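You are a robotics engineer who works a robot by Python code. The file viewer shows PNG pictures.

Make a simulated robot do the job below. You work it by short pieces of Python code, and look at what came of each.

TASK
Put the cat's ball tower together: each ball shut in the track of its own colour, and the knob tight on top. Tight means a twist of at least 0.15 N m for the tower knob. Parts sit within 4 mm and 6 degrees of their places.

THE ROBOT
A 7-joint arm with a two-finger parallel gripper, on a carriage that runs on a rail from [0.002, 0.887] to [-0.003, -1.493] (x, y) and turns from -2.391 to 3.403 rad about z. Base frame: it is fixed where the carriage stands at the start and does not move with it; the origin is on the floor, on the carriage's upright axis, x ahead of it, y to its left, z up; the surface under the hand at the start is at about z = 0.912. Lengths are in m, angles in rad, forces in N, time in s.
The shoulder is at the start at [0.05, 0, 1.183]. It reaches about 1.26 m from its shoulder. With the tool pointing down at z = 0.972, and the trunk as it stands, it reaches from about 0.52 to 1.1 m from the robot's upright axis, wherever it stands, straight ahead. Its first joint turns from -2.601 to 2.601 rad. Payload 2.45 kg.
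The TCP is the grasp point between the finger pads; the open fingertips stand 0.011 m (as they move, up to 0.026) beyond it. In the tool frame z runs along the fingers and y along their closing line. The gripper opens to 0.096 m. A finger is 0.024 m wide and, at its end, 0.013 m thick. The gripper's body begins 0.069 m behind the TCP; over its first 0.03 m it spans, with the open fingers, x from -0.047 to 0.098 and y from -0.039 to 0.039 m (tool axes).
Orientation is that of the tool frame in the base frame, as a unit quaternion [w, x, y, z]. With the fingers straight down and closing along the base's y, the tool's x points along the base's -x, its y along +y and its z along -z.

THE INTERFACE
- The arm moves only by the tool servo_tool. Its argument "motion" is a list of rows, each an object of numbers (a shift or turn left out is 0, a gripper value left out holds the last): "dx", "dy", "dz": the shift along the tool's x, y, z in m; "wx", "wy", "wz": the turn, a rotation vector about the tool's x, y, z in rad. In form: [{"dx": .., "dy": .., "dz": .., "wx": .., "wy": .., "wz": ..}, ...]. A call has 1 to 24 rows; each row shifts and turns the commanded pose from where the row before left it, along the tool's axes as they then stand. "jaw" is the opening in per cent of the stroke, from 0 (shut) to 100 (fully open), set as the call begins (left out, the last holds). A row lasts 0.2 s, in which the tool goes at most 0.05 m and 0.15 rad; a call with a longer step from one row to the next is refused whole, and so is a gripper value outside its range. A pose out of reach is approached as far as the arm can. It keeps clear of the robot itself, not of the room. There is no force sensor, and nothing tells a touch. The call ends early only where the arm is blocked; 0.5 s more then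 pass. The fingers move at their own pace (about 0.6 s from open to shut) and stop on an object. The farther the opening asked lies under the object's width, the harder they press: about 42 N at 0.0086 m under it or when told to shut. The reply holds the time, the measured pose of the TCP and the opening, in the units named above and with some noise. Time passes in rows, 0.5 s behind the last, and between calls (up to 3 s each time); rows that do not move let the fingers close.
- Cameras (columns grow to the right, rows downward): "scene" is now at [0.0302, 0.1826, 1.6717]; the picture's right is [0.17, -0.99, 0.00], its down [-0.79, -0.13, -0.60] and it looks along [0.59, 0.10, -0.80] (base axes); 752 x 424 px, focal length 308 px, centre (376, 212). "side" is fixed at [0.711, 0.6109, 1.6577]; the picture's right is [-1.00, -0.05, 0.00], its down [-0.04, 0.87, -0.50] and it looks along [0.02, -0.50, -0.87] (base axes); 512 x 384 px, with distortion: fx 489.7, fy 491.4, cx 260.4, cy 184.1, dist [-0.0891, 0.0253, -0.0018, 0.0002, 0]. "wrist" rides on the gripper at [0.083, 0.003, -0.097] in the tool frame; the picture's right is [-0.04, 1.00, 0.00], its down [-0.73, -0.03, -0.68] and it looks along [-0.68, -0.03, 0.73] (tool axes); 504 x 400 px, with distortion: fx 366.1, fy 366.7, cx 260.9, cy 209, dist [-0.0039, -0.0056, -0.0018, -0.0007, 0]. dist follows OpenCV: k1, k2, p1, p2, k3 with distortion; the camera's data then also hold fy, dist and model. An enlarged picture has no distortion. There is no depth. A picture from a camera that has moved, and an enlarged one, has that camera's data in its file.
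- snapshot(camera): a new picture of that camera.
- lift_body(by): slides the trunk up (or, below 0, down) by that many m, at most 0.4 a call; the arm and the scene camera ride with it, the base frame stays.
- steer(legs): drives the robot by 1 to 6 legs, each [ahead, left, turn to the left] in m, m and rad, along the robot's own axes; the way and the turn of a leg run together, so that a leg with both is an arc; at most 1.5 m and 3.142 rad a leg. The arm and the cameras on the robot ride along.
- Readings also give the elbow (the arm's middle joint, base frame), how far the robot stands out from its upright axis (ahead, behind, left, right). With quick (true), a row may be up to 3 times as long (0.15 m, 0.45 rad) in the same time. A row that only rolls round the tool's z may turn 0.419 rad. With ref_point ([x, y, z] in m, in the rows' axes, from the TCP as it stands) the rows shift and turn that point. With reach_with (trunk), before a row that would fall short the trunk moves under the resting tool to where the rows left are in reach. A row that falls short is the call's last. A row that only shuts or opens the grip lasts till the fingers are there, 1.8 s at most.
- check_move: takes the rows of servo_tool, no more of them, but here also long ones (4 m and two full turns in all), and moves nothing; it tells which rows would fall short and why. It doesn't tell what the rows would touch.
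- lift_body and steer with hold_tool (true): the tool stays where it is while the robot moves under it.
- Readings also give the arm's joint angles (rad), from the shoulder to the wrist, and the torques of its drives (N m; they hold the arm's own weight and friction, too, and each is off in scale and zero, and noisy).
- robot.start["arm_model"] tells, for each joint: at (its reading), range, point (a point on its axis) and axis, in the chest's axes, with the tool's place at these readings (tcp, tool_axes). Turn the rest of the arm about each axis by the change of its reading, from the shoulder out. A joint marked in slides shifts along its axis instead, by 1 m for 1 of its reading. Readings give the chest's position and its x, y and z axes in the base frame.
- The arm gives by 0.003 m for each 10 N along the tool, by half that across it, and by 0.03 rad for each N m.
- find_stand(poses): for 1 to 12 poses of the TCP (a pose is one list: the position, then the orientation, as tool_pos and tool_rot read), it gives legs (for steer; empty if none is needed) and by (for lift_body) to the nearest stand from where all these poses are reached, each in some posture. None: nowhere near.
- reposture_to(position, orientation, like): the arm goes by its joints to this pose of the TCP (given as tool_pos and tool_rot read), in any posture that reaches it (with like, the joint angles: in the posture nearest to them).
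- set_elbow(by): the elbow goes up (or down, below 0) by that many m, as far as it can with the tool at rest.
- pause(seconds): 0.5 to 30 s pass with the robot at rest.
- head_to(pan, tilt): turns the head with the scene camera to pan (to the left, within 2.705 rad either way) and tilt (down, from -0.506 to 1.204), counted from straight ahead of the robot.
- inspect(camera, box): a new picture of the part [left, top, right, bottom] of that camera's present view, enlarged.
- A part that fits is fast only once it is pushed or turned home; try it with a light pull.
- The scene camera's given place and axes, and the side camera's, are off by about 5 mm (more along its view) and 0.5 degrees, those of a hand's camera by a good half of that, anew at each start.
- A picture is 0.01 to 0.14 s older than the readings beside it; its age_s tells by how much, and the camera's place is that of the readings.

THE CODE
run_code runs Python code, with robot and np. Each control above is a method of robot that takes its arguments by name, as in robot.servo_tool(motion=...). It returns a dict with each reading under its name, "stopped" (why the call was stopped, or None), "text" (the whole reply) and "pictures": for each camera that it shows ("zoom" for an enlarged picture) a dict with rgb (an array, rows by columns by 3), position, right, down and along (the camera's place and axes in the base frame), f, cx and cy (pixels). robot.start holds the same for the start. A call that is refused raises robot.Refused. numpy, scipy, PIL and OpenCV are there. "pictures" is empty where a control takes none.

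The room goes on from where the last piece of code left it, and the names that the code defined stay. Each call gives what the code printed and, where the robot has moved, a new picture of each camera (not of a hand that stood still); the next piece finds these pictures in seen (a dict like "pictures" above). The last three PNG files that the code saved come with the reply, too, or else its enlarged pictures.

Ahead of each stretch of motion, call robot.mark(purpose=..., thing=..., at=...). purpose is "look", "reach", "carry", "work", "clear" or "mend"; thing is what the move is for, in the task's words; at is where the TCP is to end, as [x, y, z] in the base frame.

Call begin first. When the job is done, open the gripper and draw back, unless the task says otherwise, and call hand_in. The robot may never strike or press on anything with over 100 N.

Request:
begin()

```text
The code runs in /workdir/runs/start0.
time_s: 0.0
tool_pos: [0.5187, -0.3278, 1.1024]
tool_rot: [0.0, 0.0, 1.0, 0.0]
opening: 0.096
joint angles: [0.609, 1.805, 0.056, 0.07, 0.0, -1.805, -0.609]
joint torques: [-0.27, 21.5, 9.31, 5.32, 0.1, 0.0, 0.02]
elbow: [0.4363, -0.2706, 1.2972]
trunk travel left (down, up): [-0.688, 0.022]
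robot x, y, heading: [0.0011, -0.0, 0.003]
stands out: [0.57, 0.267, 1.097, 1.704]
chest position: [0.001, -0.0008, 1.1835]
chest axes: [[1.0, 0.0, 0.0], [0.0, 1.0, 0.0], [0.0, 0.0, 1.0]]
head pan, tilt: [0.166, 0.925]
at 0 s; pictures: scene, wrist, side
```

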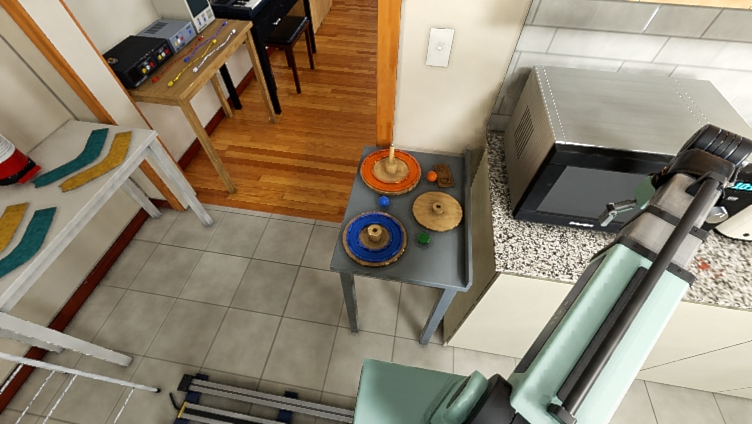

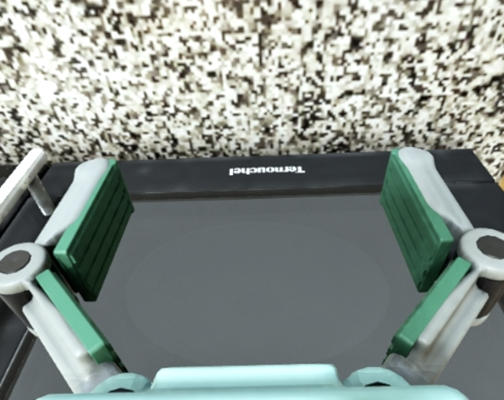

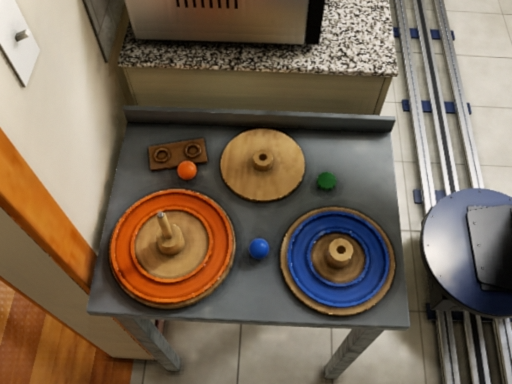

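```python
import json
s=robot.start
print({k:v for k,v in s.items() if k not in('pictures','text')})
for k,p in s['pictures'].items(): print(k,{a:b for a,b in p.items() if a!='rgb'})
from PIL import Image
def save(p,name,scale=1):
    im=Image.fromarray(np.asarray(p['rgb']).astype('uint8'))
    if scale!=1: im=im.resize((int(im.width*scale),int(im.height*scale)),Image.LANCZOS)
    im.save(name)
r1=robot.inspect(camera='side',box=[90,110,410,350]); 
r2=robot.inspect(camera='scene',box=[320,130,490,290])
for r in (r1,r2):
    for k,p in r['pictures'].items(): print(k,p['rgb'].shape,{a:b for a,b in p.items() if a!='rgb'})
```

```text
{'stopped': None, 'time_s': 0.0, 'tool_pos': [0.5187, -0.3278, 1.1024], 'tool_rot': [0.0, 0.0, 1.0, 0.0], 'opening': 0.096, 'joint angles': [0.609, 1.805, 0.056, 0.07, 0.0, -1.805, -0.609], 'joint torques': [-0.27, 21.5, 9.31, 5.32, 0.1, 0.0, 0.02], 'elbow': [0.4363, -0.2706, 1.2972], 'trunk travel left (down, up)': [-0.688, 0.022], 'robot x, y, heading': [0.0011, -0.0, 0.003], 'stands out': [0.57, 0.267, 1.097, 1.704], 'chest position': [0.001, -0.0008, 1.1835], 'chest axes': [[1.0, 0.0, 0.0], [0.0, 1.0, 0.0], [0.0, 0.0, 1.0]], 'head pan, tilt': [0.166, 0.925], 'arm_model': {'at': [0.60877, 1.80415, 0.05672, 0.06999, 0.0, -1.80432, -0.60877], 'range': [[-2.56563, 2.56563], [0.66323, 2.40855], [0.0, 0.29671], [0.0, 0.29671], [-2.86234, 2.86234], [-2.00713, 2.00713], [-3.00197, 3.00197]], 'point': [[0.05, 0.0, -0.13], [0.05, 0.0, 0.0], [0.3666, -0.2207, 0.0918], [0.4383, -0.2707, 0.1126], [0.4383, -0.2707, 0.1126], [0.5181, -0.3264, 0.1357], [0.5181, -0.3264, 0.0707]], 'axis': [[0.0, 0.0, -1.0], [-0.5719, -0.8203, 0.0], [0.7981, -0.5564, 0.2313], [0.7981, -0.5564, 0.2313], [0.7981, -0.5564, 0.2313], [-0.5719, -0.8203, 0.0], [0.0, 0.0, -1.0]], 'slides':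 [False, False, True, True, False, False, False], 'tcp': [0.5181, -0.3264, -0.0809], 'tool_axes': [[-1.0, 0.0001, 0.0], [0.0001, 1.0, 0.0], [0.0, 0.0, -1.0]]}}
scene {'position': array([0.0302, 0.1826, 1.6717]), 'right': array([ 0.1651, -0.9863,  0.    ]), 'down': array([-0.788 , -0.132 , -0.6013]), 'along': array([ 0.5931,  0.0993, -0.799 ]), 'f': 308.2, 'cx': 376.0, 'cy': 212.0, 'age_s': 0.032}
wrist {'position': array([ 0.4346, -0.3222,  1.1998]), 'right': array([ 0.0394,  0.9992, -0.0023]), 'down': array([ 0.7338, -0.0274,  0.6788]), 'along': array([ 0.6782, -0.0284, -0.7343]), 'f': 366.1, 'cx': 260.9, 'cy': 209.0, 'fy': 366.7, 'dist': array([-0.0039, -0.0056, -0.0018, -0.0007,  0.    ]), 'model': 'radial', 'age_s': 0.016}
side {'position': array([0.711 , 0.6109, 1.6577]), 'right': array([-0.9989, -0.0469,  0.    ]), 'down': array([-0.0407,  0.8671, -0.4965]), 'along': array([ 0.0233, -0.4959, -0.8681]), 'f': 489.7, 'cx': 260.4, 'cy': 184.1, 'fy': 491.4, 'dist': array([-0.0891,  0.0253, -0.0018,  0.0002,  0.    ]), 'model': 'radial', 'age_s': 0.045}
zoom (384, 512, 3) {'position': array([0.711 , 0.6109, 1.6577]), 'right': array([-0.9989, -0.0469,  0.    ]), 'down': array([-0.0407,  0.8671, -0.4965]), 'along': array([ 0.0233, -0.4959, -0.8681]), 'f': 767.4, 'cx': 272.9, 'cy': 117.8, 'age_s': 0.045}
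zoom (424, 752, 3) {'position': array([0.0302, 0.1826, 1.6717]), 'right': array([ 0.1651, -0.9863,  0.    ]), 'down': array([-0.788 , -0.132 , -0.6013]), 'along': array([ 0.5931,  0.0993, -0.799 ]), 'f': 816.6, 'cx': 299.1, 'cy': 217.3, 'age_s': 0.032}
at 0 s; pictures: 002_zoom.png, 003_zoom.png
```

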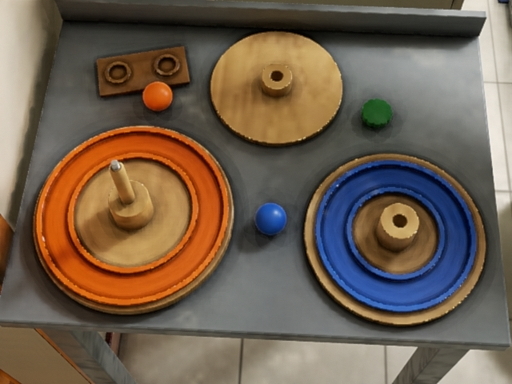

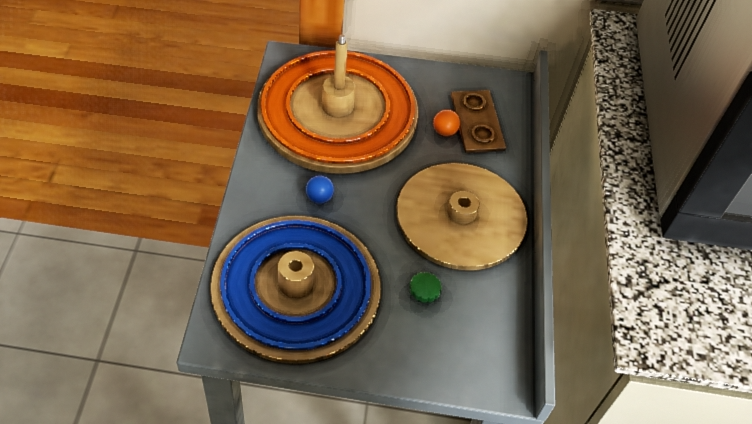

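```python
Z={}
def zoom(cam,box,name,scale=1):
    r=robot.inspect(camera=cam,box=box); p=r['pictures']['zoom']; Z[name]=p; save(p,name+'.png',scale); return p
zoom('side',[100,180,250,315],'s_base',2)
zoom('scene',[350,135,435,200],'c_base',1.5)
zoom('side',[270,195,405,325],'s_blue',2)
for k in Z: print(k,Z[k]['rgb'].shape,Z[k]['f'],Z[k]['cx'],Z[k]['cy'])
```

```text
s_base (384, 512, 3) 1372.9 499.3 11.4
c_base (424, 752, 3) 2010.2 268.4 502.3
s_blue (384, 512, 3) 1424.9 28.2 -31.7
at 0 s; pictures: s_base.png, c_base.png, s_blue.png
```

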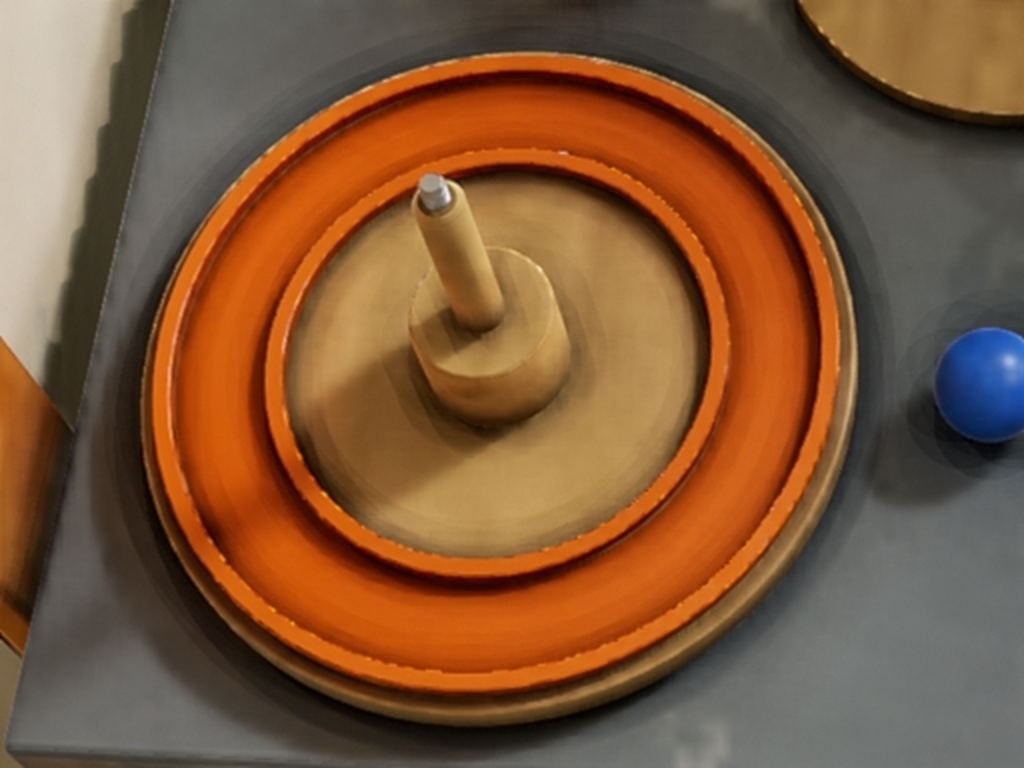

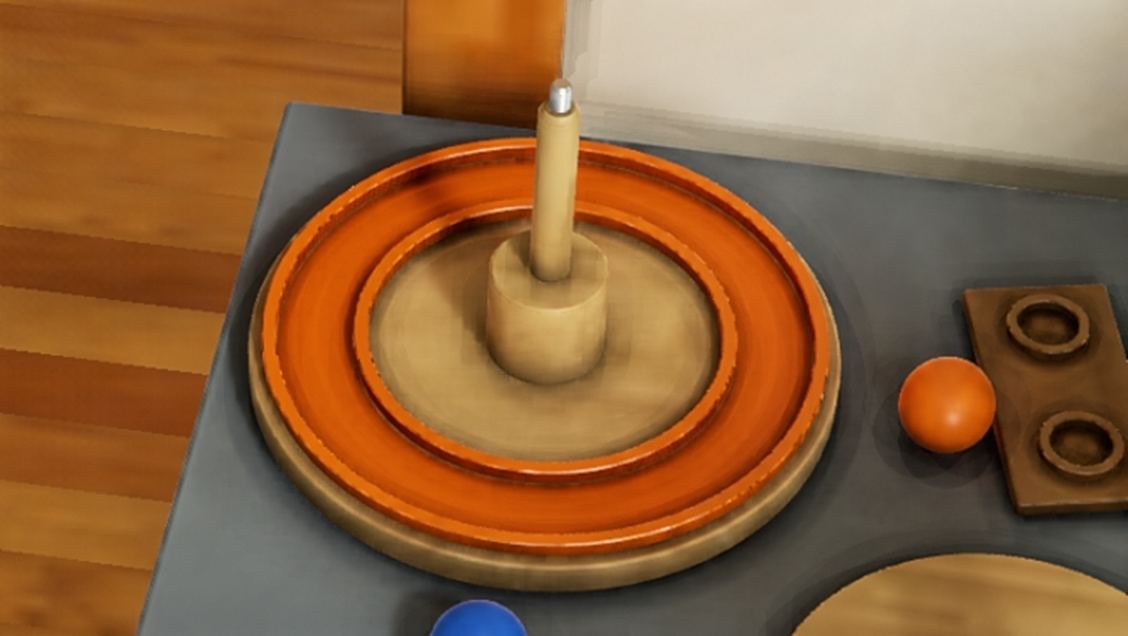

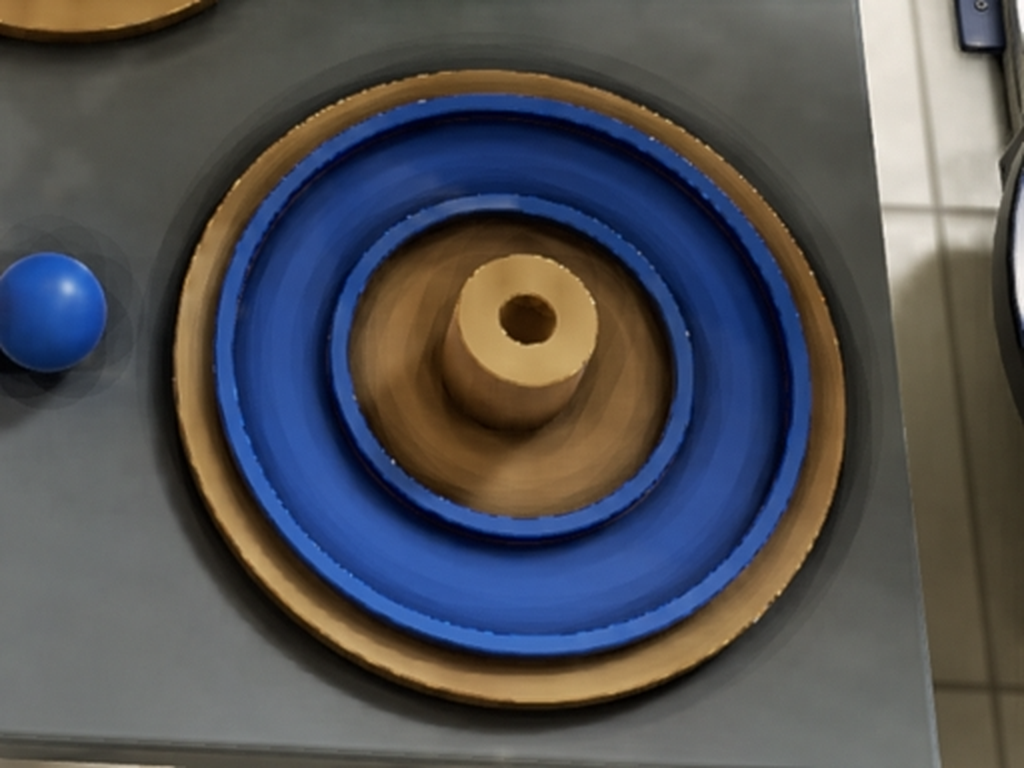

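```python
zoom('scene',[335,205,420,272],'c_blue',1.5)
zoom('scene',[400,185,480,250],'c_lid',1.5)
zoom('side',[215,118,345,208],'s_lid',2)
for k in Z: print(k,Z[k]['rgb'].shape,Z[k]['f'],Z[k]['cx'],Z[k]['cy'])
```

```text
s_base (384, 512, 3) 1372.9 499.3 11.4
c_base (424, 752, 3) 2010.2 268.4 502.3
s_blue (384, 512, 3) 1424.9 28.2 -31.7
c_blue (424, 752, 3) 1950.2 366.5 44.3
c_lid (424, 752, 3) 2010.2 -41.5 176.1
s_lid (384, 512, 3) 1922.8 178.5 274.6
at 0 s; pictures: c_blue.png, c_lid.png, s_lid.png
```

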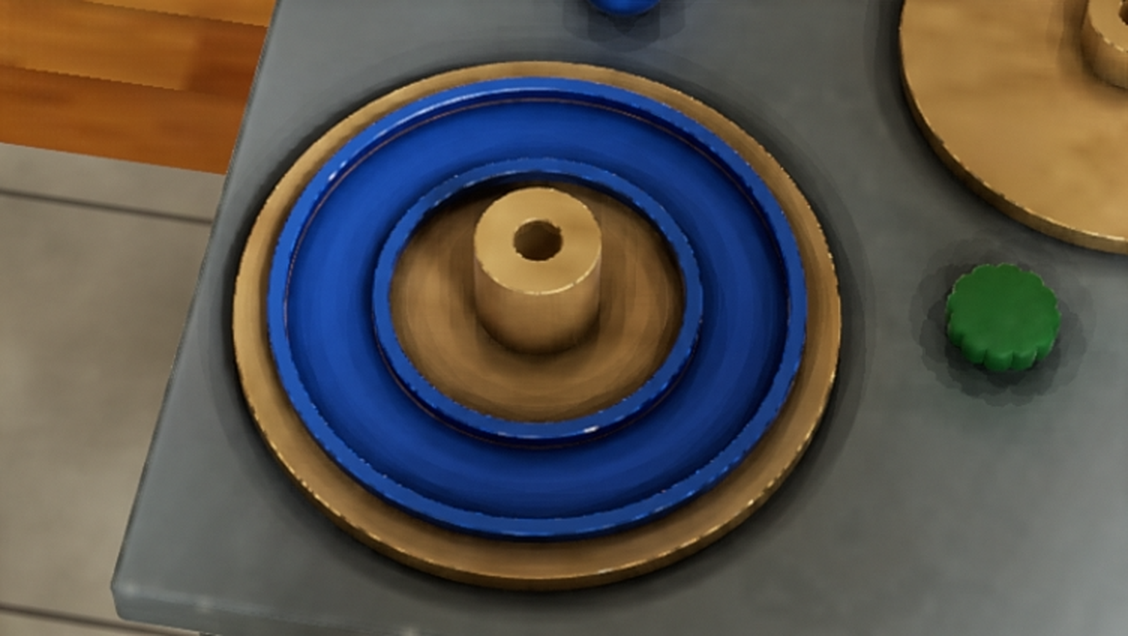

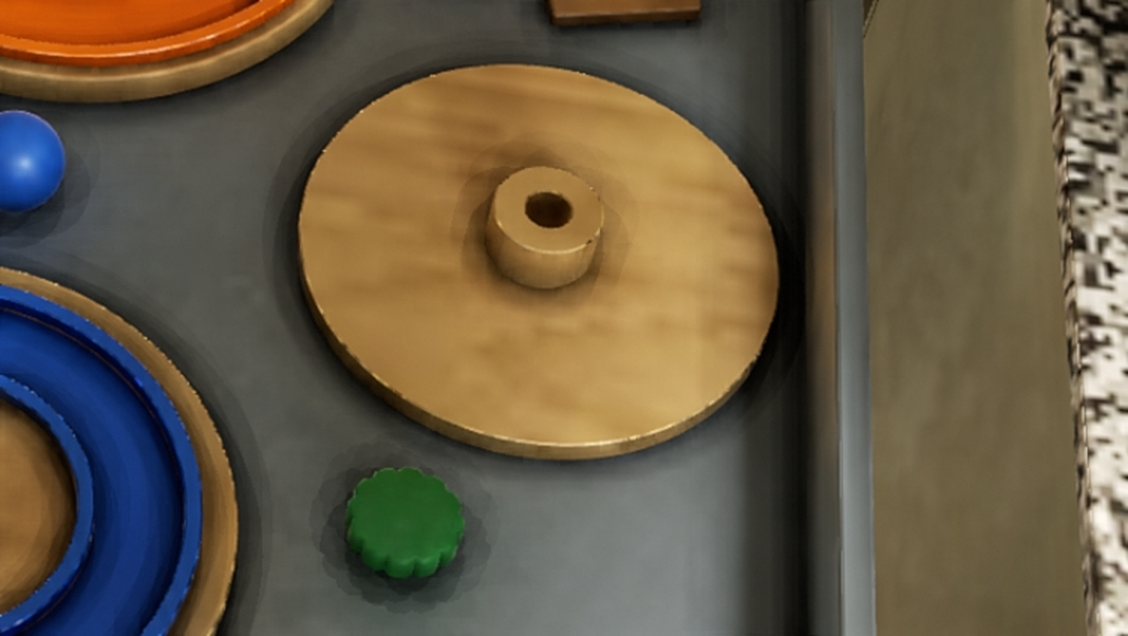

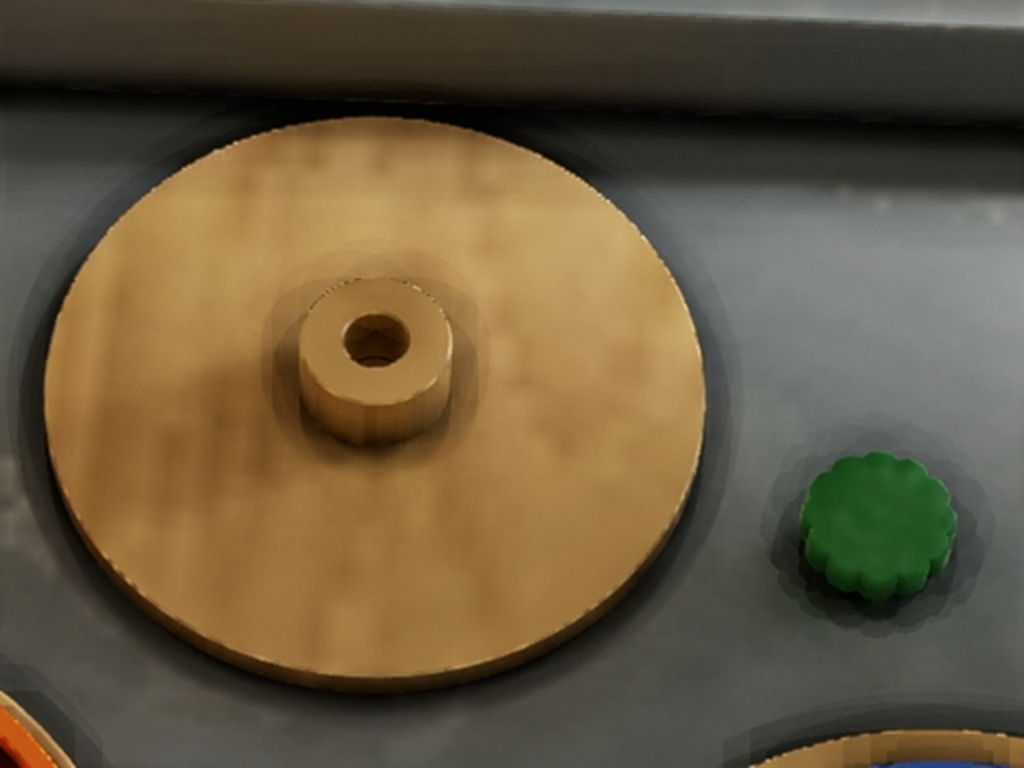

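```python
zoom('scene',[404,224,444,254],'c_knob',1.5)
zoom('side',[300,160,355,202],'s_knob',2)
zoom('side',[135,125,220,190],'s_hold',2)
for k in Z: print(k,Z[k]['rgb'].shape,Z[k]['f'],Z[k]['cx'],Z[k]['cy'])
```

```text
s_base (384, 512, 3) 1372.9 499.3 11.4
c_base (424, 752, 3) 2010.2 268.4 502.3
s_blue (384, 512, 3) 1424.9 28.2 -31.7
c_blue (424, 752, 3) 1950.2 366.5 44.3
c_lid (424, 752, 3) 2010.2 -41.5 176.1
s_lid (384, 512, 3) 1922.8 178.5 274.6
c_knob (424, 752, 3) 4355.4 -302.4 -169.6
s_knob (384, 512, 3) 4470.5 -358.1 219.9
s_hold (384, 512, 3) 2884.2 746.7 348.8
at 0 s; pictures: c_knob.png, s_knob.png, s_hold.png
```

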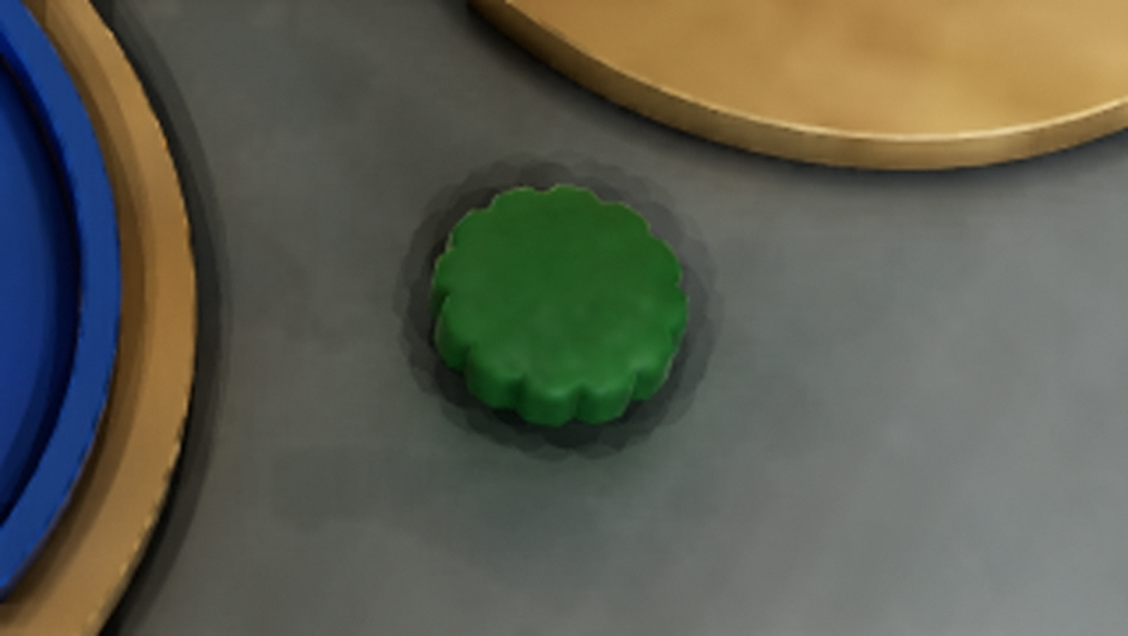

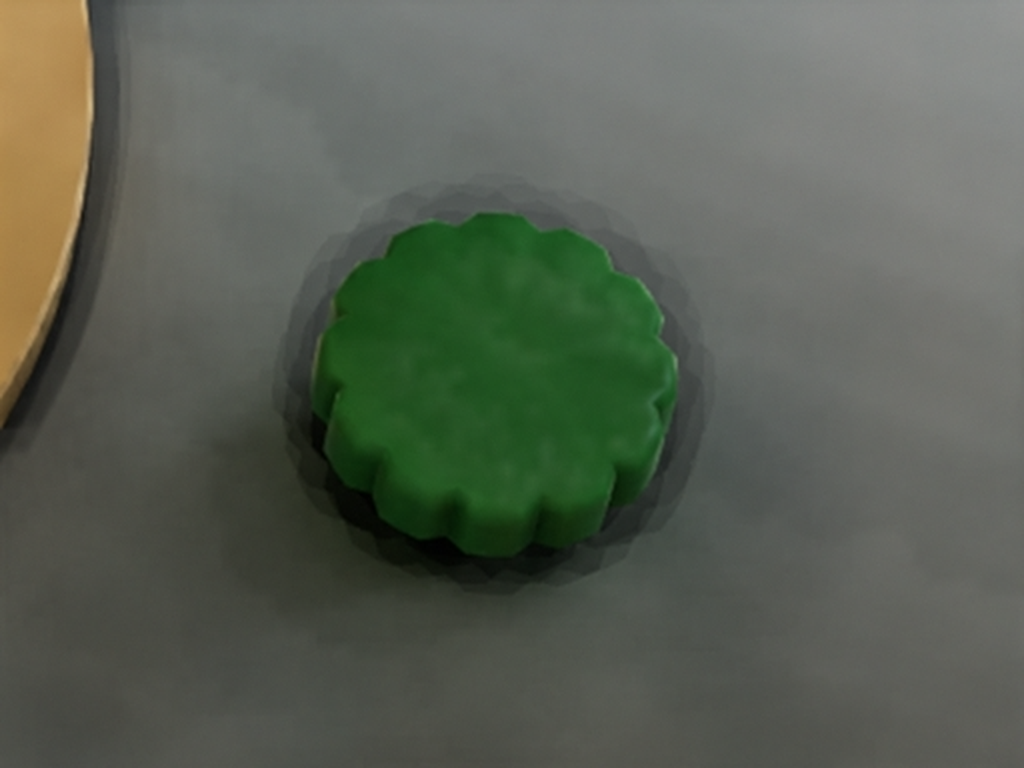

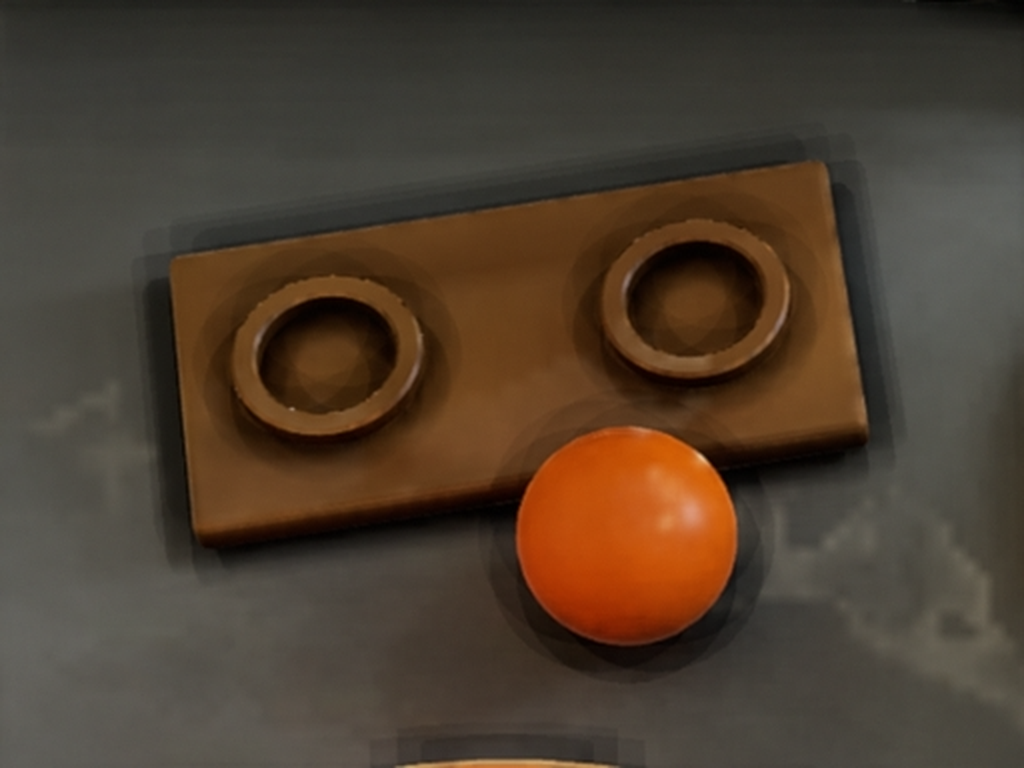

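```python
import cv2
from scipy.optimize import least_squares
from scipy.spatial.transform import Rotation as Rot
def ray(p,u,v,s=1):
    u=(u+.5)/s-.5; v=(v+.5)/s-.5
    fy=p.get('fy',p['f'])
    if p.get('dist') is not None:
        K=np.array([[p['f'],0,p['cx']],[0,fy,p['cy']],[0,0,1.]])
        x,y=cv2.undistortPoints(np.array([[[u,v]]],float),K,np.array(p['dist'],float))[0,0]
    else: x=(u-p['cx'])/p['f']; y=(v-p['cy'])/fy
    d=np.array(p['along'])+x*np.array(p['right'])+y*np.array(p['down'])
    return np.array(p['position'],float),d/np.linalg.norm(d)
def proj(p,X,s=1):
    X=np.atleast_2d(X)-np.array(p['position'])
    x=X@p['right']/(X@p['along']); y=X@p['down']/(X@p['along'])
    if p.get('dist') is not None:
        k1,k2,p1,p2,k3=p['dist']; r2=x*x+y*y; g=1+k1*r2+k2*r2**2+k3*r2**3
        x,y=x*g+2*p1*x*y+p2*(r2+2*x*x), y*g+p1*(r2+2*y*y)+2*p2*x*y
    u=p['f']*x+p['cx']; v=p.get('fy',p['f'])*y+p['cy']
    return np.c_[(u+.5)*s-.5,(v+.5)*s-.5]
def tri(*rays):
    A=np.zeros((3,3));b=np.zeros(3)
    for o,d in rays:
        M=np.eye(3)-np.outer(d,d);A+=M;b+=M@o
    X=np.linalg.solve(A,b)
    return X,[float(np.linalg.norm(np.cross(X-o,d))) for o,d in rays]
def onz(r,z):
    o,d=r; return o+d*(z-o[2])/d[2]
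np.set_printoptions(precision=4,suppress=True,linewidth=160)
def T(n,a,b):
    X,e=tri(ray(Z[a[0]],a[1],a[2],2),ray(Z[b[0]],b[1],b[2],1.5)); print(n,X,np.round(e,4)); return X
T('stud top',('s_base',432,183),('c_base',561,86))
T('post top',('s_base',438,198),('c_base',559,108))
T('hub top',('s_base',482,312),('c_base',549,268))
T('blue hub top',('s_blue',528,319),('c_blue',538,240))
T('lid hub top',('s_lid',376,339),('c_lid',548,209))
T('knob top',('s_knob',497,360),('c_knob',563,287))
T('orange ball',('s_hold',627,535),('c_base',947,404))
T('blue ball',('s_blue',47,312),('c_lid',14,161))
T('table corner',('s_base',6,748),('c_base',288,103))
T('holder ring1',('s_hold',328,354),('c_base',1048,322))
T('holder ring2',('s_hold',696,298),('c_base',1081,441))
```

```text
stud top [0.8912 0.2646 0.9368] [0.0041 0.0041]
post top [0.8911 0.2647 0.9266] [0.0043 0.0043]
hub top [0.8914 0.2653 0.845 ] [0.0042 0.0042]
blue hub top [0.5794 0.2746 0.8366] [0.0045 0.0045]
lid hub top [0.7293 0.0728 0.8175] [0.0048 0.0048]
knob top [0.5985 0.1124 0.8057] [0.0047 0.0047]
orange ball [0.8823 0.1039 0.8063] [0.0046 0.0046]
blue ball [0.7281 0.2669 0.806 ] [0.0046 0.0046]
table corner [1.033  0.3975 0.7889] [0.0047 0.0047]
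holder ring1 [0.9409 0.0656 0.8005] [0.0046 0.0046]
holder ring2 [0.8775 0.0502 0.7998] [0.0046 0.0046]
at 0 s; pictures: none, as the robot has not moved
```

```python
S0=s['pictures']
zoom('scene',[480,40,752,260],'c_mw',1.5)
zoom('side',[80,0,420,150],'s_mw',2)
for n,(u,v) in dict(counter_corner=(495,272),mw_front_bottom=(514,220),mw_bottom2=(610,234)).items(): print(n,onz(ray(S0['scene'],u,v),0.912))
for n,(u,v) in dict(counter_corner=(396,74),cc2=(119,64),mw_fb=(320,43),mw_bb=(135,39)).items(): print(n,onz(ray(S0['side'],u,v),0.912))
print('board',tri(ray(S0['side'],394,119),ray(S0['scene'],469,286)))
print('board2',tri(ray(S0['side'],125,108),ray(S0['scene'],468,148)))
for z in (1.1,1.15,1.2,1.25): print(z,onz(ray(S0['scene'],555,143),z),onz(ray(S0['scene'],533,66),z))
print(s['text'])
```

```text
counter_corner [ 0.4477 -0.0722  0.912 ]
mw_front_bottom [ 0.6332 -0.1398  0.912 ]
mw_bottom2 [ 0.6277 -0.412   0.912 ]
counter_corner [ 0.4674 -0.0847  0.912 ]
cc2 [ 1.0363 -0.0857  0.912 ]
mw_fb [ 0.6211 -0.1634  0.912 ]
mw_bb [ 1.0161 -0.1586  0.912 ]
board (array([ 0.4491, -0.0345,  0.8153]), [0.009743631399769631, 0.009743631399769718])
board2 (array([ 1.0285, -0.0264,  0.8391]), [0.0023355015468765534, 0.002335501546876571])
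1.1 [ 0.7749 -0.1994  1.1   ] [ 1.1983 -0.1961  1.1   ]
1.15 [ 0.7098 -0.166   1.15  ] [ 1.0961 -0.163   1.15  ]
1.2 [ 0.6446 -0.1326  1.2   ] [ 0.994  -0.1299  1.2   ]
1.25 [ 0.5795 -0.0992  1.25  ] [ 0.8918 -0.0968  1.25  ]
time_s: 0.0
tool_pos: [0.5187, -0.3278, 1.1024]
tool_rot: [0.0, 0.0, 1.0, 0.0]
opening: 0.096
joint angles: [0.609, 1.805, 0.056, 0.07, 0.0, -1.805, -0.609]
joint torques: [-0.27, 21.5, 9.31, 5.32, 0.1, 0.0, 0.02]
elbow: [0.4363, -0.2706, 1.2972]
trunk travel left (down, up): [-0.688, 0.022]
robot x, y, heading: [0.0011, -0.0, 0.003]
stands out: [0.57, 0.267, 1.097, 1.704]
chest position: [0.001, -0.0008, 1.1835]
chest axes: [[1.0, 0.0, 0.0], [0.0, 1.0, 0.0], [0.0, 0.0, 1.0]]
head pan, tilt: [0.166, 0.925]
at 0 s; pictures: c_mw.png, s_mw.png
```

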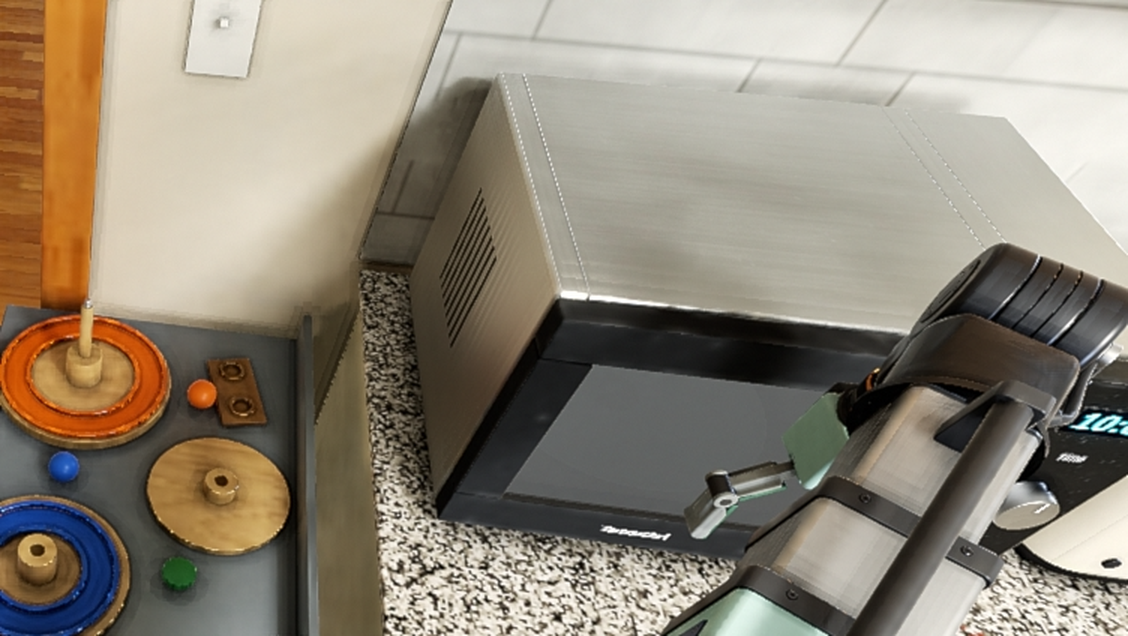

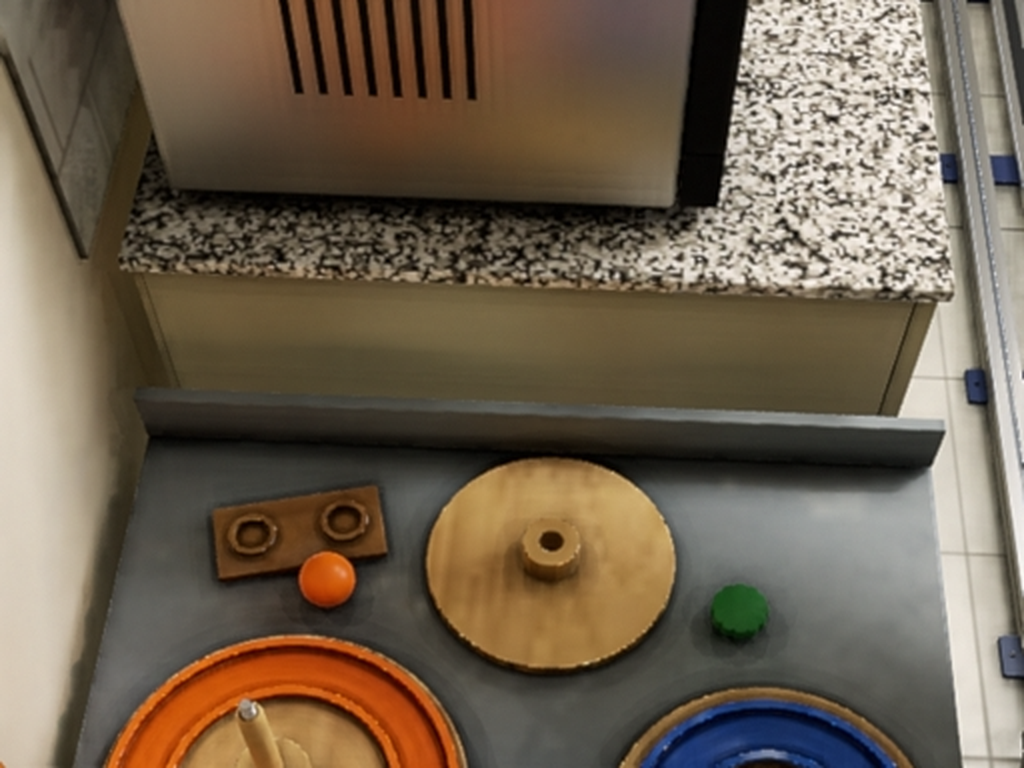

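```python
def adj(p,q):
    p=dict(p); R=Rot.from_rotvec(q[3:6]).as_matrix()
    p['position']=np.array(p['position'])+q[:3]
    for k in('right','down','along'): p[k]=R@np.array(p[k])
    return p
C=[(('s_base',432,183),('c_base',561,86)),(('s_base',438,198),('c_base',559,108)),(('s_base',482,312),('c_base',549,268)),
(('s_blue',528,319),('c_blue',538,240)),(('s_lid',376,339),('c_lid',548,209)),(('s_knob',497,360),('c_knob',563,287)),(('s_hold',627,535),('c_base',947,404)),
(('s_blue',47,312),('c_lid',14,161)),(('s_base',6,748),('c_base',288,103)),(('s_hold',328,354),('c_base',1048,322)),(('s_hold',696,298),('c_base',1081,441))]
def res(q):
    r=[]
    for a,b in C:
        o1,d1=ray(adj(Z[a[0]],q[:6]),a[1],a[2],2);o2,d2=ray(adj(Z[b[0]],q[6:]),b[1],b[2],1.5)
        n=np.cross(d1,d2);n/=np.linalg.norm(n); r.append((o1-o2)@n/0.0005)
    return np.r_[r,q/np.tile([.005]*3+[.0087]*3,2)]
Q=least_squares(res,np.zeros(12)).x; print(Q,res(Q)[:11])
def cam(n): return adj(Z[n],Q[:6] if n[0]=='s' else Q[6:])
for a,b in C: print(a,tri(ray(cam(a[0]),a[1],a[2],2),ray(cam(b[0]),b[1],b[2],1.5))[0])
def circ(c,r,n=120):
    t=np.linspace(0,2*np.pi,n); return np.c_[c[0]+r*np.cos(t),c[1]+r*np.sin(t),np.full(n,c[2])]
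def fitc(obs,x0):
    def f(x):
        r=[]
        for n,pts in obs.items():
            for u,v in pts:
                P=onz(ray(cam(n),u,v,2 if n[0]=='s' else 1.5),x[2]); r.append(np.hypot(*(P[:2]-x[:2]))-x[3])
        return np.array(r)*1000
    o=least_squares(f,x0); return o.x,np.abs(o.fun).max()
print('orange outer wall top outer',fitc({'s_base':[(152,410),(530,55),(838,350),(470,692),(745,140),(268,632)],'c_base':[(263,335),(830,340),(540,544),(520,138)]},[.89,.26,.81,.11]))
print('orange inner wall top inner',fitc({'s_base':[(286,370),(710,345),(510,165),(480,559)],'c_base':[(370,332),(720,335),(545,461),(520,207)]},[.89,.26,.81,.07]))
print('base bottom/edge',fitc({'s_base':[(141,410),(858,360),(480,727)],'c_base':[(249,360),(842,360),(545,591)]},[.89,.26,.79,.12]))
print('base hub bottom',fitc({'s_base':[(490,424),(570,352),(440,402)],'c_base':[(545,382),(488,340),(605,340)]},[.89,.26,.8,.022]))
print('blue outer wall top outer',fitc({'s_blue':[(216,360),(811,385),(490,95),(530,653)],'c_blue':[(268,305),(806,310),(535,77),(540,535)]},[.58,.27,.81,.1]))
print('blue inner wall top inner',fitc({'s_blue':[(347,360),(677,365),(500,210),(520,518)],'c_blue':[(389,297),(686,295),(540,170),(540,422)]},[.58,.27,.81,.05]))
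print('blue plate top',fitc({'s_blue':[(174,370),(846,410),(490,69),(535,698)],'c_blue':[(233,320),(841,320),(535,61),(540,579)]},[.58,.27,.80,.11]))
print('blue hub top',fitc({'s_blue':[(457,318),(598,320),(528,254),(528,385)],'c_blue':[(475,240),(602,240),(538,187),(538,293)]},[.58,.27,.83,.02]))
print('blue hole',fitc({'s_blue':[(500,318),(557,320),(528,293),(528,345)],'c_blue':[(514,240),(562,240),(538,219),(538,261)]},[.58,.27,.83,.008]))
print('lid top',fitc({'s_lid':[(45,390),(706,400),(375,117),(375,678)],'c_lid':[(299,235),(779,275),(510,64),(565,445)]},[.73,.07,.8,.08]))
print('lid hub top',fitc({'s_lid':[(300,340),(452,342),(376,277),(376,404)],'c_lid':[(491,205),(604,213),(545,167),(552,252)]},[.73,.07,.82,.02]))
for u,v in [(172,260),(825,162),(866,426),(197,530)]: print('holder',onz(ray(cam('s_hold'),u,v,2),0.796))
```

```text
[-0.0008  0.0011 -0.0002  0.0037 -0.0006 -0.0011  0.0008 -0.0011  0.0002 -0.0035  0.0001 -0.0023] [-0.3002  0.5568 -0.8667 -0.1267  0.6693  0.1018 -0.0183 -0.0614  0.466  -0.0014 -0.3965]
('s_base', 432, 183) [0.8939 0.2623 0.9313]
('s_base', 438, 198) [0.8939 0.2624 0.921 ]
('s_base', 482, 312) [0.8944 0.263  0.8387]
('s_blue', 528, 319) [0.5804 0.2734 0.8315]
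('s_lid', 376, 339) [0.7308 0.0698 0.8117]
('s_knob', 497, 360) [0.5994 0.1102 0.8001]
('s_hold', 627, 535) [0.8851 0.1006 0.7998]
('s_blue', 47, 312) [0.7299 0.2652 0.8001]
('s_base', 6, 748) [1.0381 0.3958 0.7809]
('s_hold', 328, 354) [0.9441 0.0618 0.7937]
('s_hold', 696, 298) [0.88   0.0466 0.7932]
orange outer wall top outer (array([0.8958, 0.263 , 0.8034, 0.1141]), np.float64(0.785850866222168))
orange inner wall top inner (array([0.8945, 0.2635, 0.8048, 0.0708]), np.float64(0.9288433776705324))
base bottom/edge (array([0.8969, 0.262 , 0.7835, 0.1214]), np.float64(0.32186986109908333))
base hub bottom (array([0.8956, 0.2623, 0.7983, 0.0238]), np.float64(0.24182030616265796))
blue outer wall top outer (array([0.5804, 0.2736, 0.7973, 0.0949]), np.float64(0.49402853641453137))
blue inner wall top inner (array([0.5807, 0.2736, 0.7976, 0.0525]), np.float64(0.3320055624884133))
blue plate top (array([0.5806, 0.2733, 0.7905, 0.1077]), np.float64(1.028959807213306))
blue hub top (array([0.5806, 0.2733, 0.8316, 0.0218]), np.float64(0.13691199756217173))
blue hole (array([0.5803, 0.2734, 0.8317, 0.0086]), np.float64(0.38974412219453314))
lid top (array([0.7309, 0.0701, 0.7895, 0.0878]), np.float64(0.15528296863132063))
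lid hub top (array([0.7308, 0.07  , 0.8116, 0.0198]), np.float64(0.6375202101384856))
holder [0.9743 0.0446 0.796 ]
holder [0.8594 0.0181 0.796 ]
holder [0.8464 0.0741 0.796 ]
holder [0.961  0.1007 0.796 ]
at 0 s; pictures: none, as the robot has not moved
```

```python
from scipy.interpolate import CubicSpline, PchipInterpolator
R0=Rot.from_quat([0,1,0,0])
def Rpsi(psi): return Rot.from_euler('z',psi,degrees=True)*R0
def q2R(q): return Rot.from_quat([q[1],q[2],q[3],q[0]])
def psi_of(R):
    x=R.apply([1,0,0]); return np.degrees(np.arctan2(-x[1],-x[0]))
cmd={'p':np.array(s['tool_pos']),'psi':0.0}
LOG=[]
def plan(wps,n=None,vmax=0.042,wmax=0.135,ease=True):
    # wps: list of (x,y,z,psi); smooth path from the commanded pose
    W=np.array([np.r_[cmd['p'],cmd['psi']]]+[np.array(w,float) for w in wps])
    seg=np.maximum(np.linalg.norm(np.diff(W[:,:3],axis=0),axis=1)/vmax,np.abs(np.radians(np.diff(W[:,3])))/wmax)+1e-6
    t=np.r_[0,np.cumsum(seg)]
    f=PchipInterpolator(t,W,axis=0)
    tt=np.linspace(0,t[-1],600); P=f(tt)
    c=np.r_[0,np.cumsum(np.maximum(np.linalg.norm(np.diff(P[:,:3],axis=0),axis=1)/vmax,np.abs(np.radians(np.diff(P[:,3])))/wmax))]+np.arange(600)*1e-9
    if n is None: n=max(2,int(np.ceil(c[-1]+2.0)))
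    w=np.ones(n)
    if ease and n>=4:
        w[0]=.45;w[1]=.85;w[-1]=.25;w[-2]=.6
        if n>=6: w[-3]=.85
    u=np.cumsum(w)/w.sum()*c[-1]
    return f(np.interp(u,c,tt))
def rows_of(P):
    rows=[];p=cmd['p'].copy();a=cmd['psi']
    for w in P:
        d=Rpsi(a).inv().apply(w[:3]-p)
        rows.append(dict(dx=float(d[0]),dy=float(d[1]),dz=float(d[2]),wz=float(-np.radians(w[3]-a))))
        p=w[:3].copy();a=w[3]
    return rows
def report(r):
    R=q2R(r['tool_rot']); e=(R*Rpsi(cmd['psi']).inv()).as_rotvec()
    print('t',r['time_s'],'pos',r['tool_pos'],'err mm',np.round((np.array(r['tool_pos'])-cmd['p'])*1000,1),'psi %.1f'%psi_of(R),'roterr',np.round(e,4),'open',r['opening'],'stopped',r['stopped'])
    print('   q',r['joint angles'],'tau',r['joint torques'],'chest',r['chest position'])
def run(P,jaw=None,hold=0,tag=''):
    rows=rows_of(P)+[dict(dx=0.0)]*hold
    for i in range(0,len(rows),24):
        kw={} if jaw is None else {'jaw':jaw}
        r=robot.servo_tool(motion=rows[i:i+24],**kw)
        if r['stopped']: break
    if len(P): cmd['p']=np.array(P[-1][:3]);cmd['psi']=float(P[-1][3])
    LOG.append((tag,r)); report(r); return r
def go(wps,jaw=None,hold=0,tag='',**k): return run(plan(wps,**k),jaw,hold,tag)
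def grip(jaw,n=1,tag=''): return run([],jaw,n,tag)
W1=[(0.53,-0.17,1.095,12),(0.58,-0.01,1.07,42),(0.72,0.08,1.02,75),(0.885,0.10,0.96,103)]
P=plan(W1);print(len(P));print(P)
print(robot.check_move(motion=rows_of(P))['text'])
print('switch',[ (x,(lambda o,d:o+d*(x-o[0])/d[0])(*ray(S0['scene'],440,46)),(lambda o,d:o+d*(x-o[0])/d[0])(*ray(S0['side'],25,32))) for x in (1.03,1.045)])
```

```text
19
[[  0.5189  -0.3093   1.1023   0.6229]
 [  0.5203  -0.2745   1.1013   2.4874]
 [  0.5233  -0.2337   1.0993   5.6398]
 [  0.5274  -0.1929   1.0966   9.5597]
 [  0.5325  -0.1524   1.0935  14.1261]
 [  0.5405  -0.1124   1.0892  20.1704]
 [  0.5516  -0.0734   1.0835  27.3766]
 [  0.565   -0.0382   1.077   34.9308]
 [  0.5812  -0.0082   1.0695  42.4849]
 [  0.6046   0.0183   1.0602  50.0391]
 [  0.6353   0.0422   1.0494  57.5621]
 [  0.6693   0.0618   1.0377  64.8459]
 [  0.7056   0.0762   1.0251  72.1259]
 [  0.7433   0.0848   1.0116  79.5465]
 [  0.7814   0.0915   0.9978  86.4979]
 [  0.8196   0.0965   0.9839  92.9709]
 [  0.8523   0.0991   0.972   98.1322]
 [  0.8754   0.0999   0.9635 101.598 ]
 [  0.885    0.1      0.96   103.    ]]
every row is in reach
switch [(1.03, array([1.03  , 0.1499, 1.2201]), array([1.03  , 0.1604, 1.2298])), (1.045, array([1.045 , 0.1494, 1.2133]), array([1.045 , 0.1393, 1.2097]))]
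at 0 s; pictures: scene, wrist, side
```

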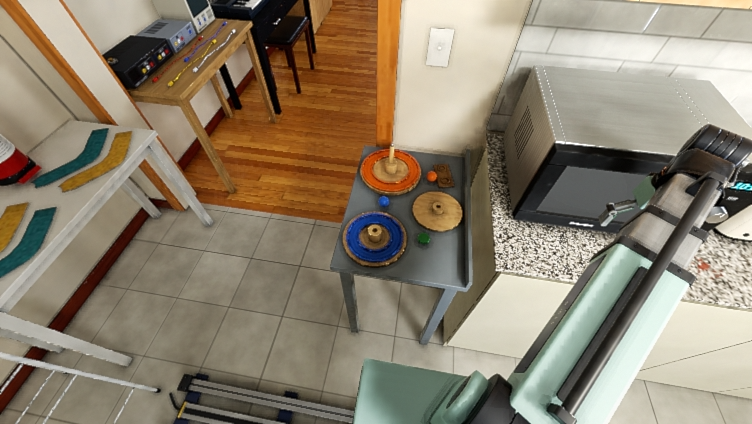

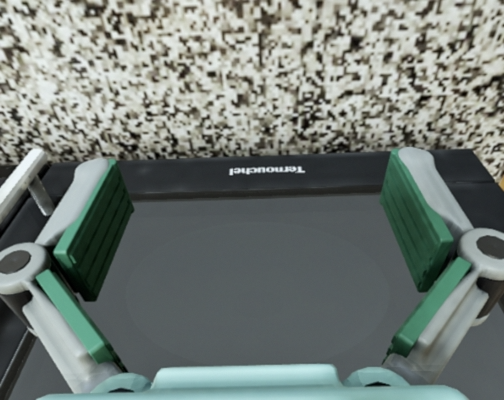

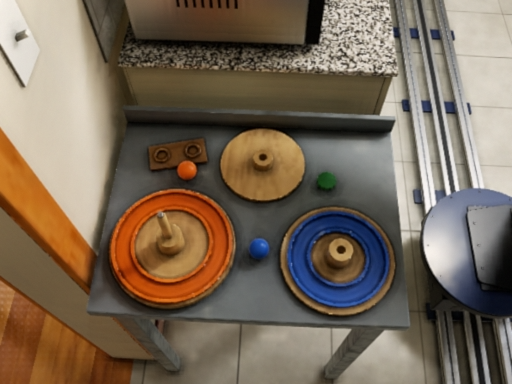

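```python
robot.mark(purpose='reach',thing='orange ball',at=[0.885,0.10,0.815])
r=run(P,jaw=62,tag='above_orange')
print(r.keys()); print({k:{a:b for a,b in p.items() if a!='rgb'} for k,p in r['pictures'].items()})
```

```text
t 4.4 pos [0.8821, 0.1003, 0.9562] err mm [-2.9  0.3 -3.8] psi 103.2 roterr [0.0012 0.0016 0.0041] open 0.0598 stopped None
   q [-0.12, 1.559, 0.183, 0.195, 0.0, -1.56, -1.681] tau [-0.15, 32.08, -0.43, -0.78, 0.07, 0.08, 0.04] chest [0.001, -0.0008, 1.1835]
dict_keys(['stopped', 'text', 'time_s', 'tool_pos', 'tool_rot', 'opening', 'joint angles', 'joint torques', 'elbow', "joints allow a turn about the tool's z of", 'trunk travel left (down, up)', 'robot x, y, heading', 'stands out', 'chest position', 'chest axes', 'head pan, tilt', 'pictures'])
{}
at 4 s; pictures: scene, wrist, side
```

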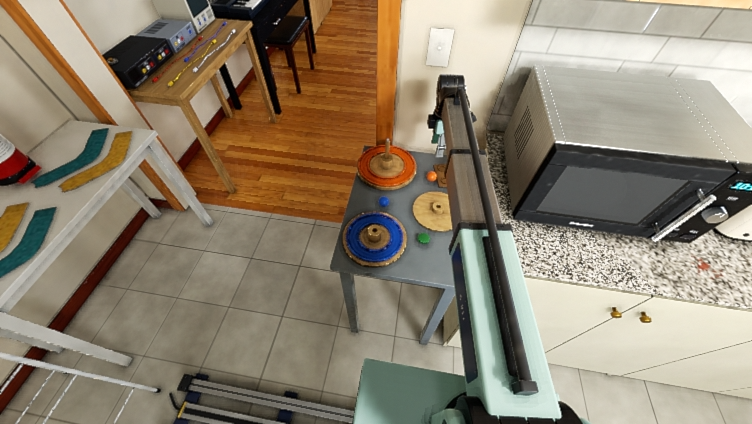

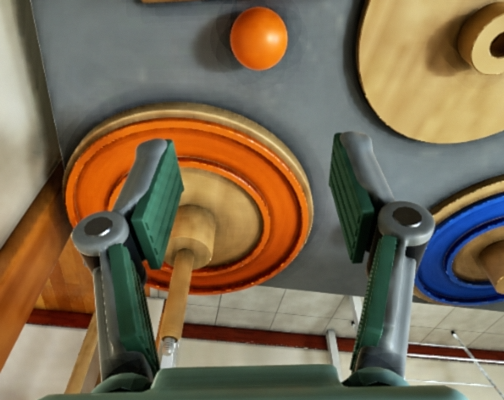

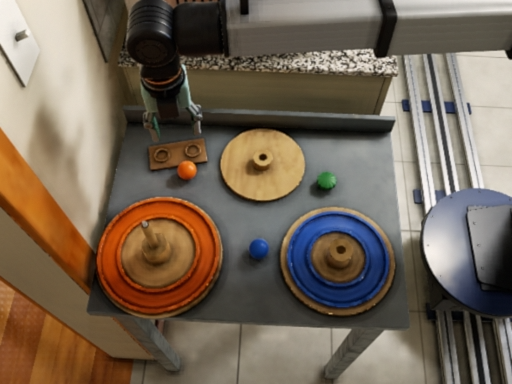

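```python
print(r['text'])
seen1=seen
print({k:{a:b for a,b in p.items() if a!='rgb'} for k,p in seen.items()})
zoom('side',[85,188,235,323],'s_base2',2)
zoom('scene',[345,130,430,195],'c_base2',1.5)
rr=robot.inspect(camera='wrist',box=[0,0,504,400]); Z['w1']=rr['pictures']['zoom']; save(Z['w1'],'w1.png',2); print(rr['text']); print({a:b for a,b in Z['w1'].items() if a!='rgb'})
```

```text
time_s: 4.4
tool_pos: [0.8821, 0.1003, 0.9562]
tool_rot: [0.0, 0.784, -0.621, -0.001]
opening: 0.0598
joint angles: [-0.12, 1.559, 0.183, 0.195, 0.0, -1.56, -1.681]
joint torques: [-0.15, 32.08, -0.43, -0.78, 0.07, 0.08, 0.04]
elbow: [0.7827, 0.0906, 1.1748]
joints allow a turn about the tool's z of: [4.538, -1.222]
trunk travel left (down, up): [-0.688, 0.022]
robot x, y, heading: [0.0011, -0.0, 0.003]
stands out: [0.933, 0.267, 1.097, 1.704]
chest position: [0.001, -0.0008, 1.1835]
chest axes: [[1.0, 0.0, 0.0], [0.0, 1.0, 0.0], [0.0, 0.0, 1.0]]
head pan, tilt: [0.166, 0.925]
{'scene': {'position': array([0.0302, 0.1826, 1.6717]), 'right': array([ 0.1651, -0.9863,  0.    ]), 'down': array([-0.788 , -0.132 , -0.6013]), 'along': array([ 0.5931,  0.0993, -0.799 ]), 'f': 308.2, 'cx': 376.0, 'cy': 212.0, 'age_s': 0.018}, 'wrist': {'position': array([0.8982, 0.0205, 1.0545]), 'right': array([-0.982 , -0.1886,  0.0019]), 'down': array([-0.1372,  0.7207,  0.6795]), 'along': array([-0.1296,  0.667 , -0.7336]), 'f': 366.1, 'cx': 260.9, 'cy': 209.0, 'fy': 366.7, 'dist': array([-0.0039, -0.0056, -0.0018, -0.0007,  0.    ]), 'model': 'radial', 'age_s': 0.036}, 'side': {'position': array([0.711 , 0.6109, 1.6577]), 'right': array([-0.9989, -0.0469,  0.    ]), 'down': array([-0.0407,  0.8671, -0.4965]), 'along': array([ 0.0233, -0.4959, -0.8681]), 'f': 489.7, 'cx': 260.4, 'cy': 184.1, 'fy': 491.4, 'dist':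 array([-0.0891,  0.0253, -0.0018,  0.0002,  0.    ]), 'model': 'radial', 'age_s': 0.065}}
0.98 times; it has an f, cx and cy of its own
{'position': array([0.8982, 0.0205, 1.0545]), 'right': array([-0.982 , -0.1886,  0.0019]), 'down': array([-0.1372,  0.7207,  0.6795]), 'along': array([-0.1296,  0.667 , -0.7336]), 'f': 360.1, 'cx': 260.4, 'cy': 205.7, 'age_s': 0.036}
at 4 s; pictures: s_base2.png, c_base2.png, w1.png
```

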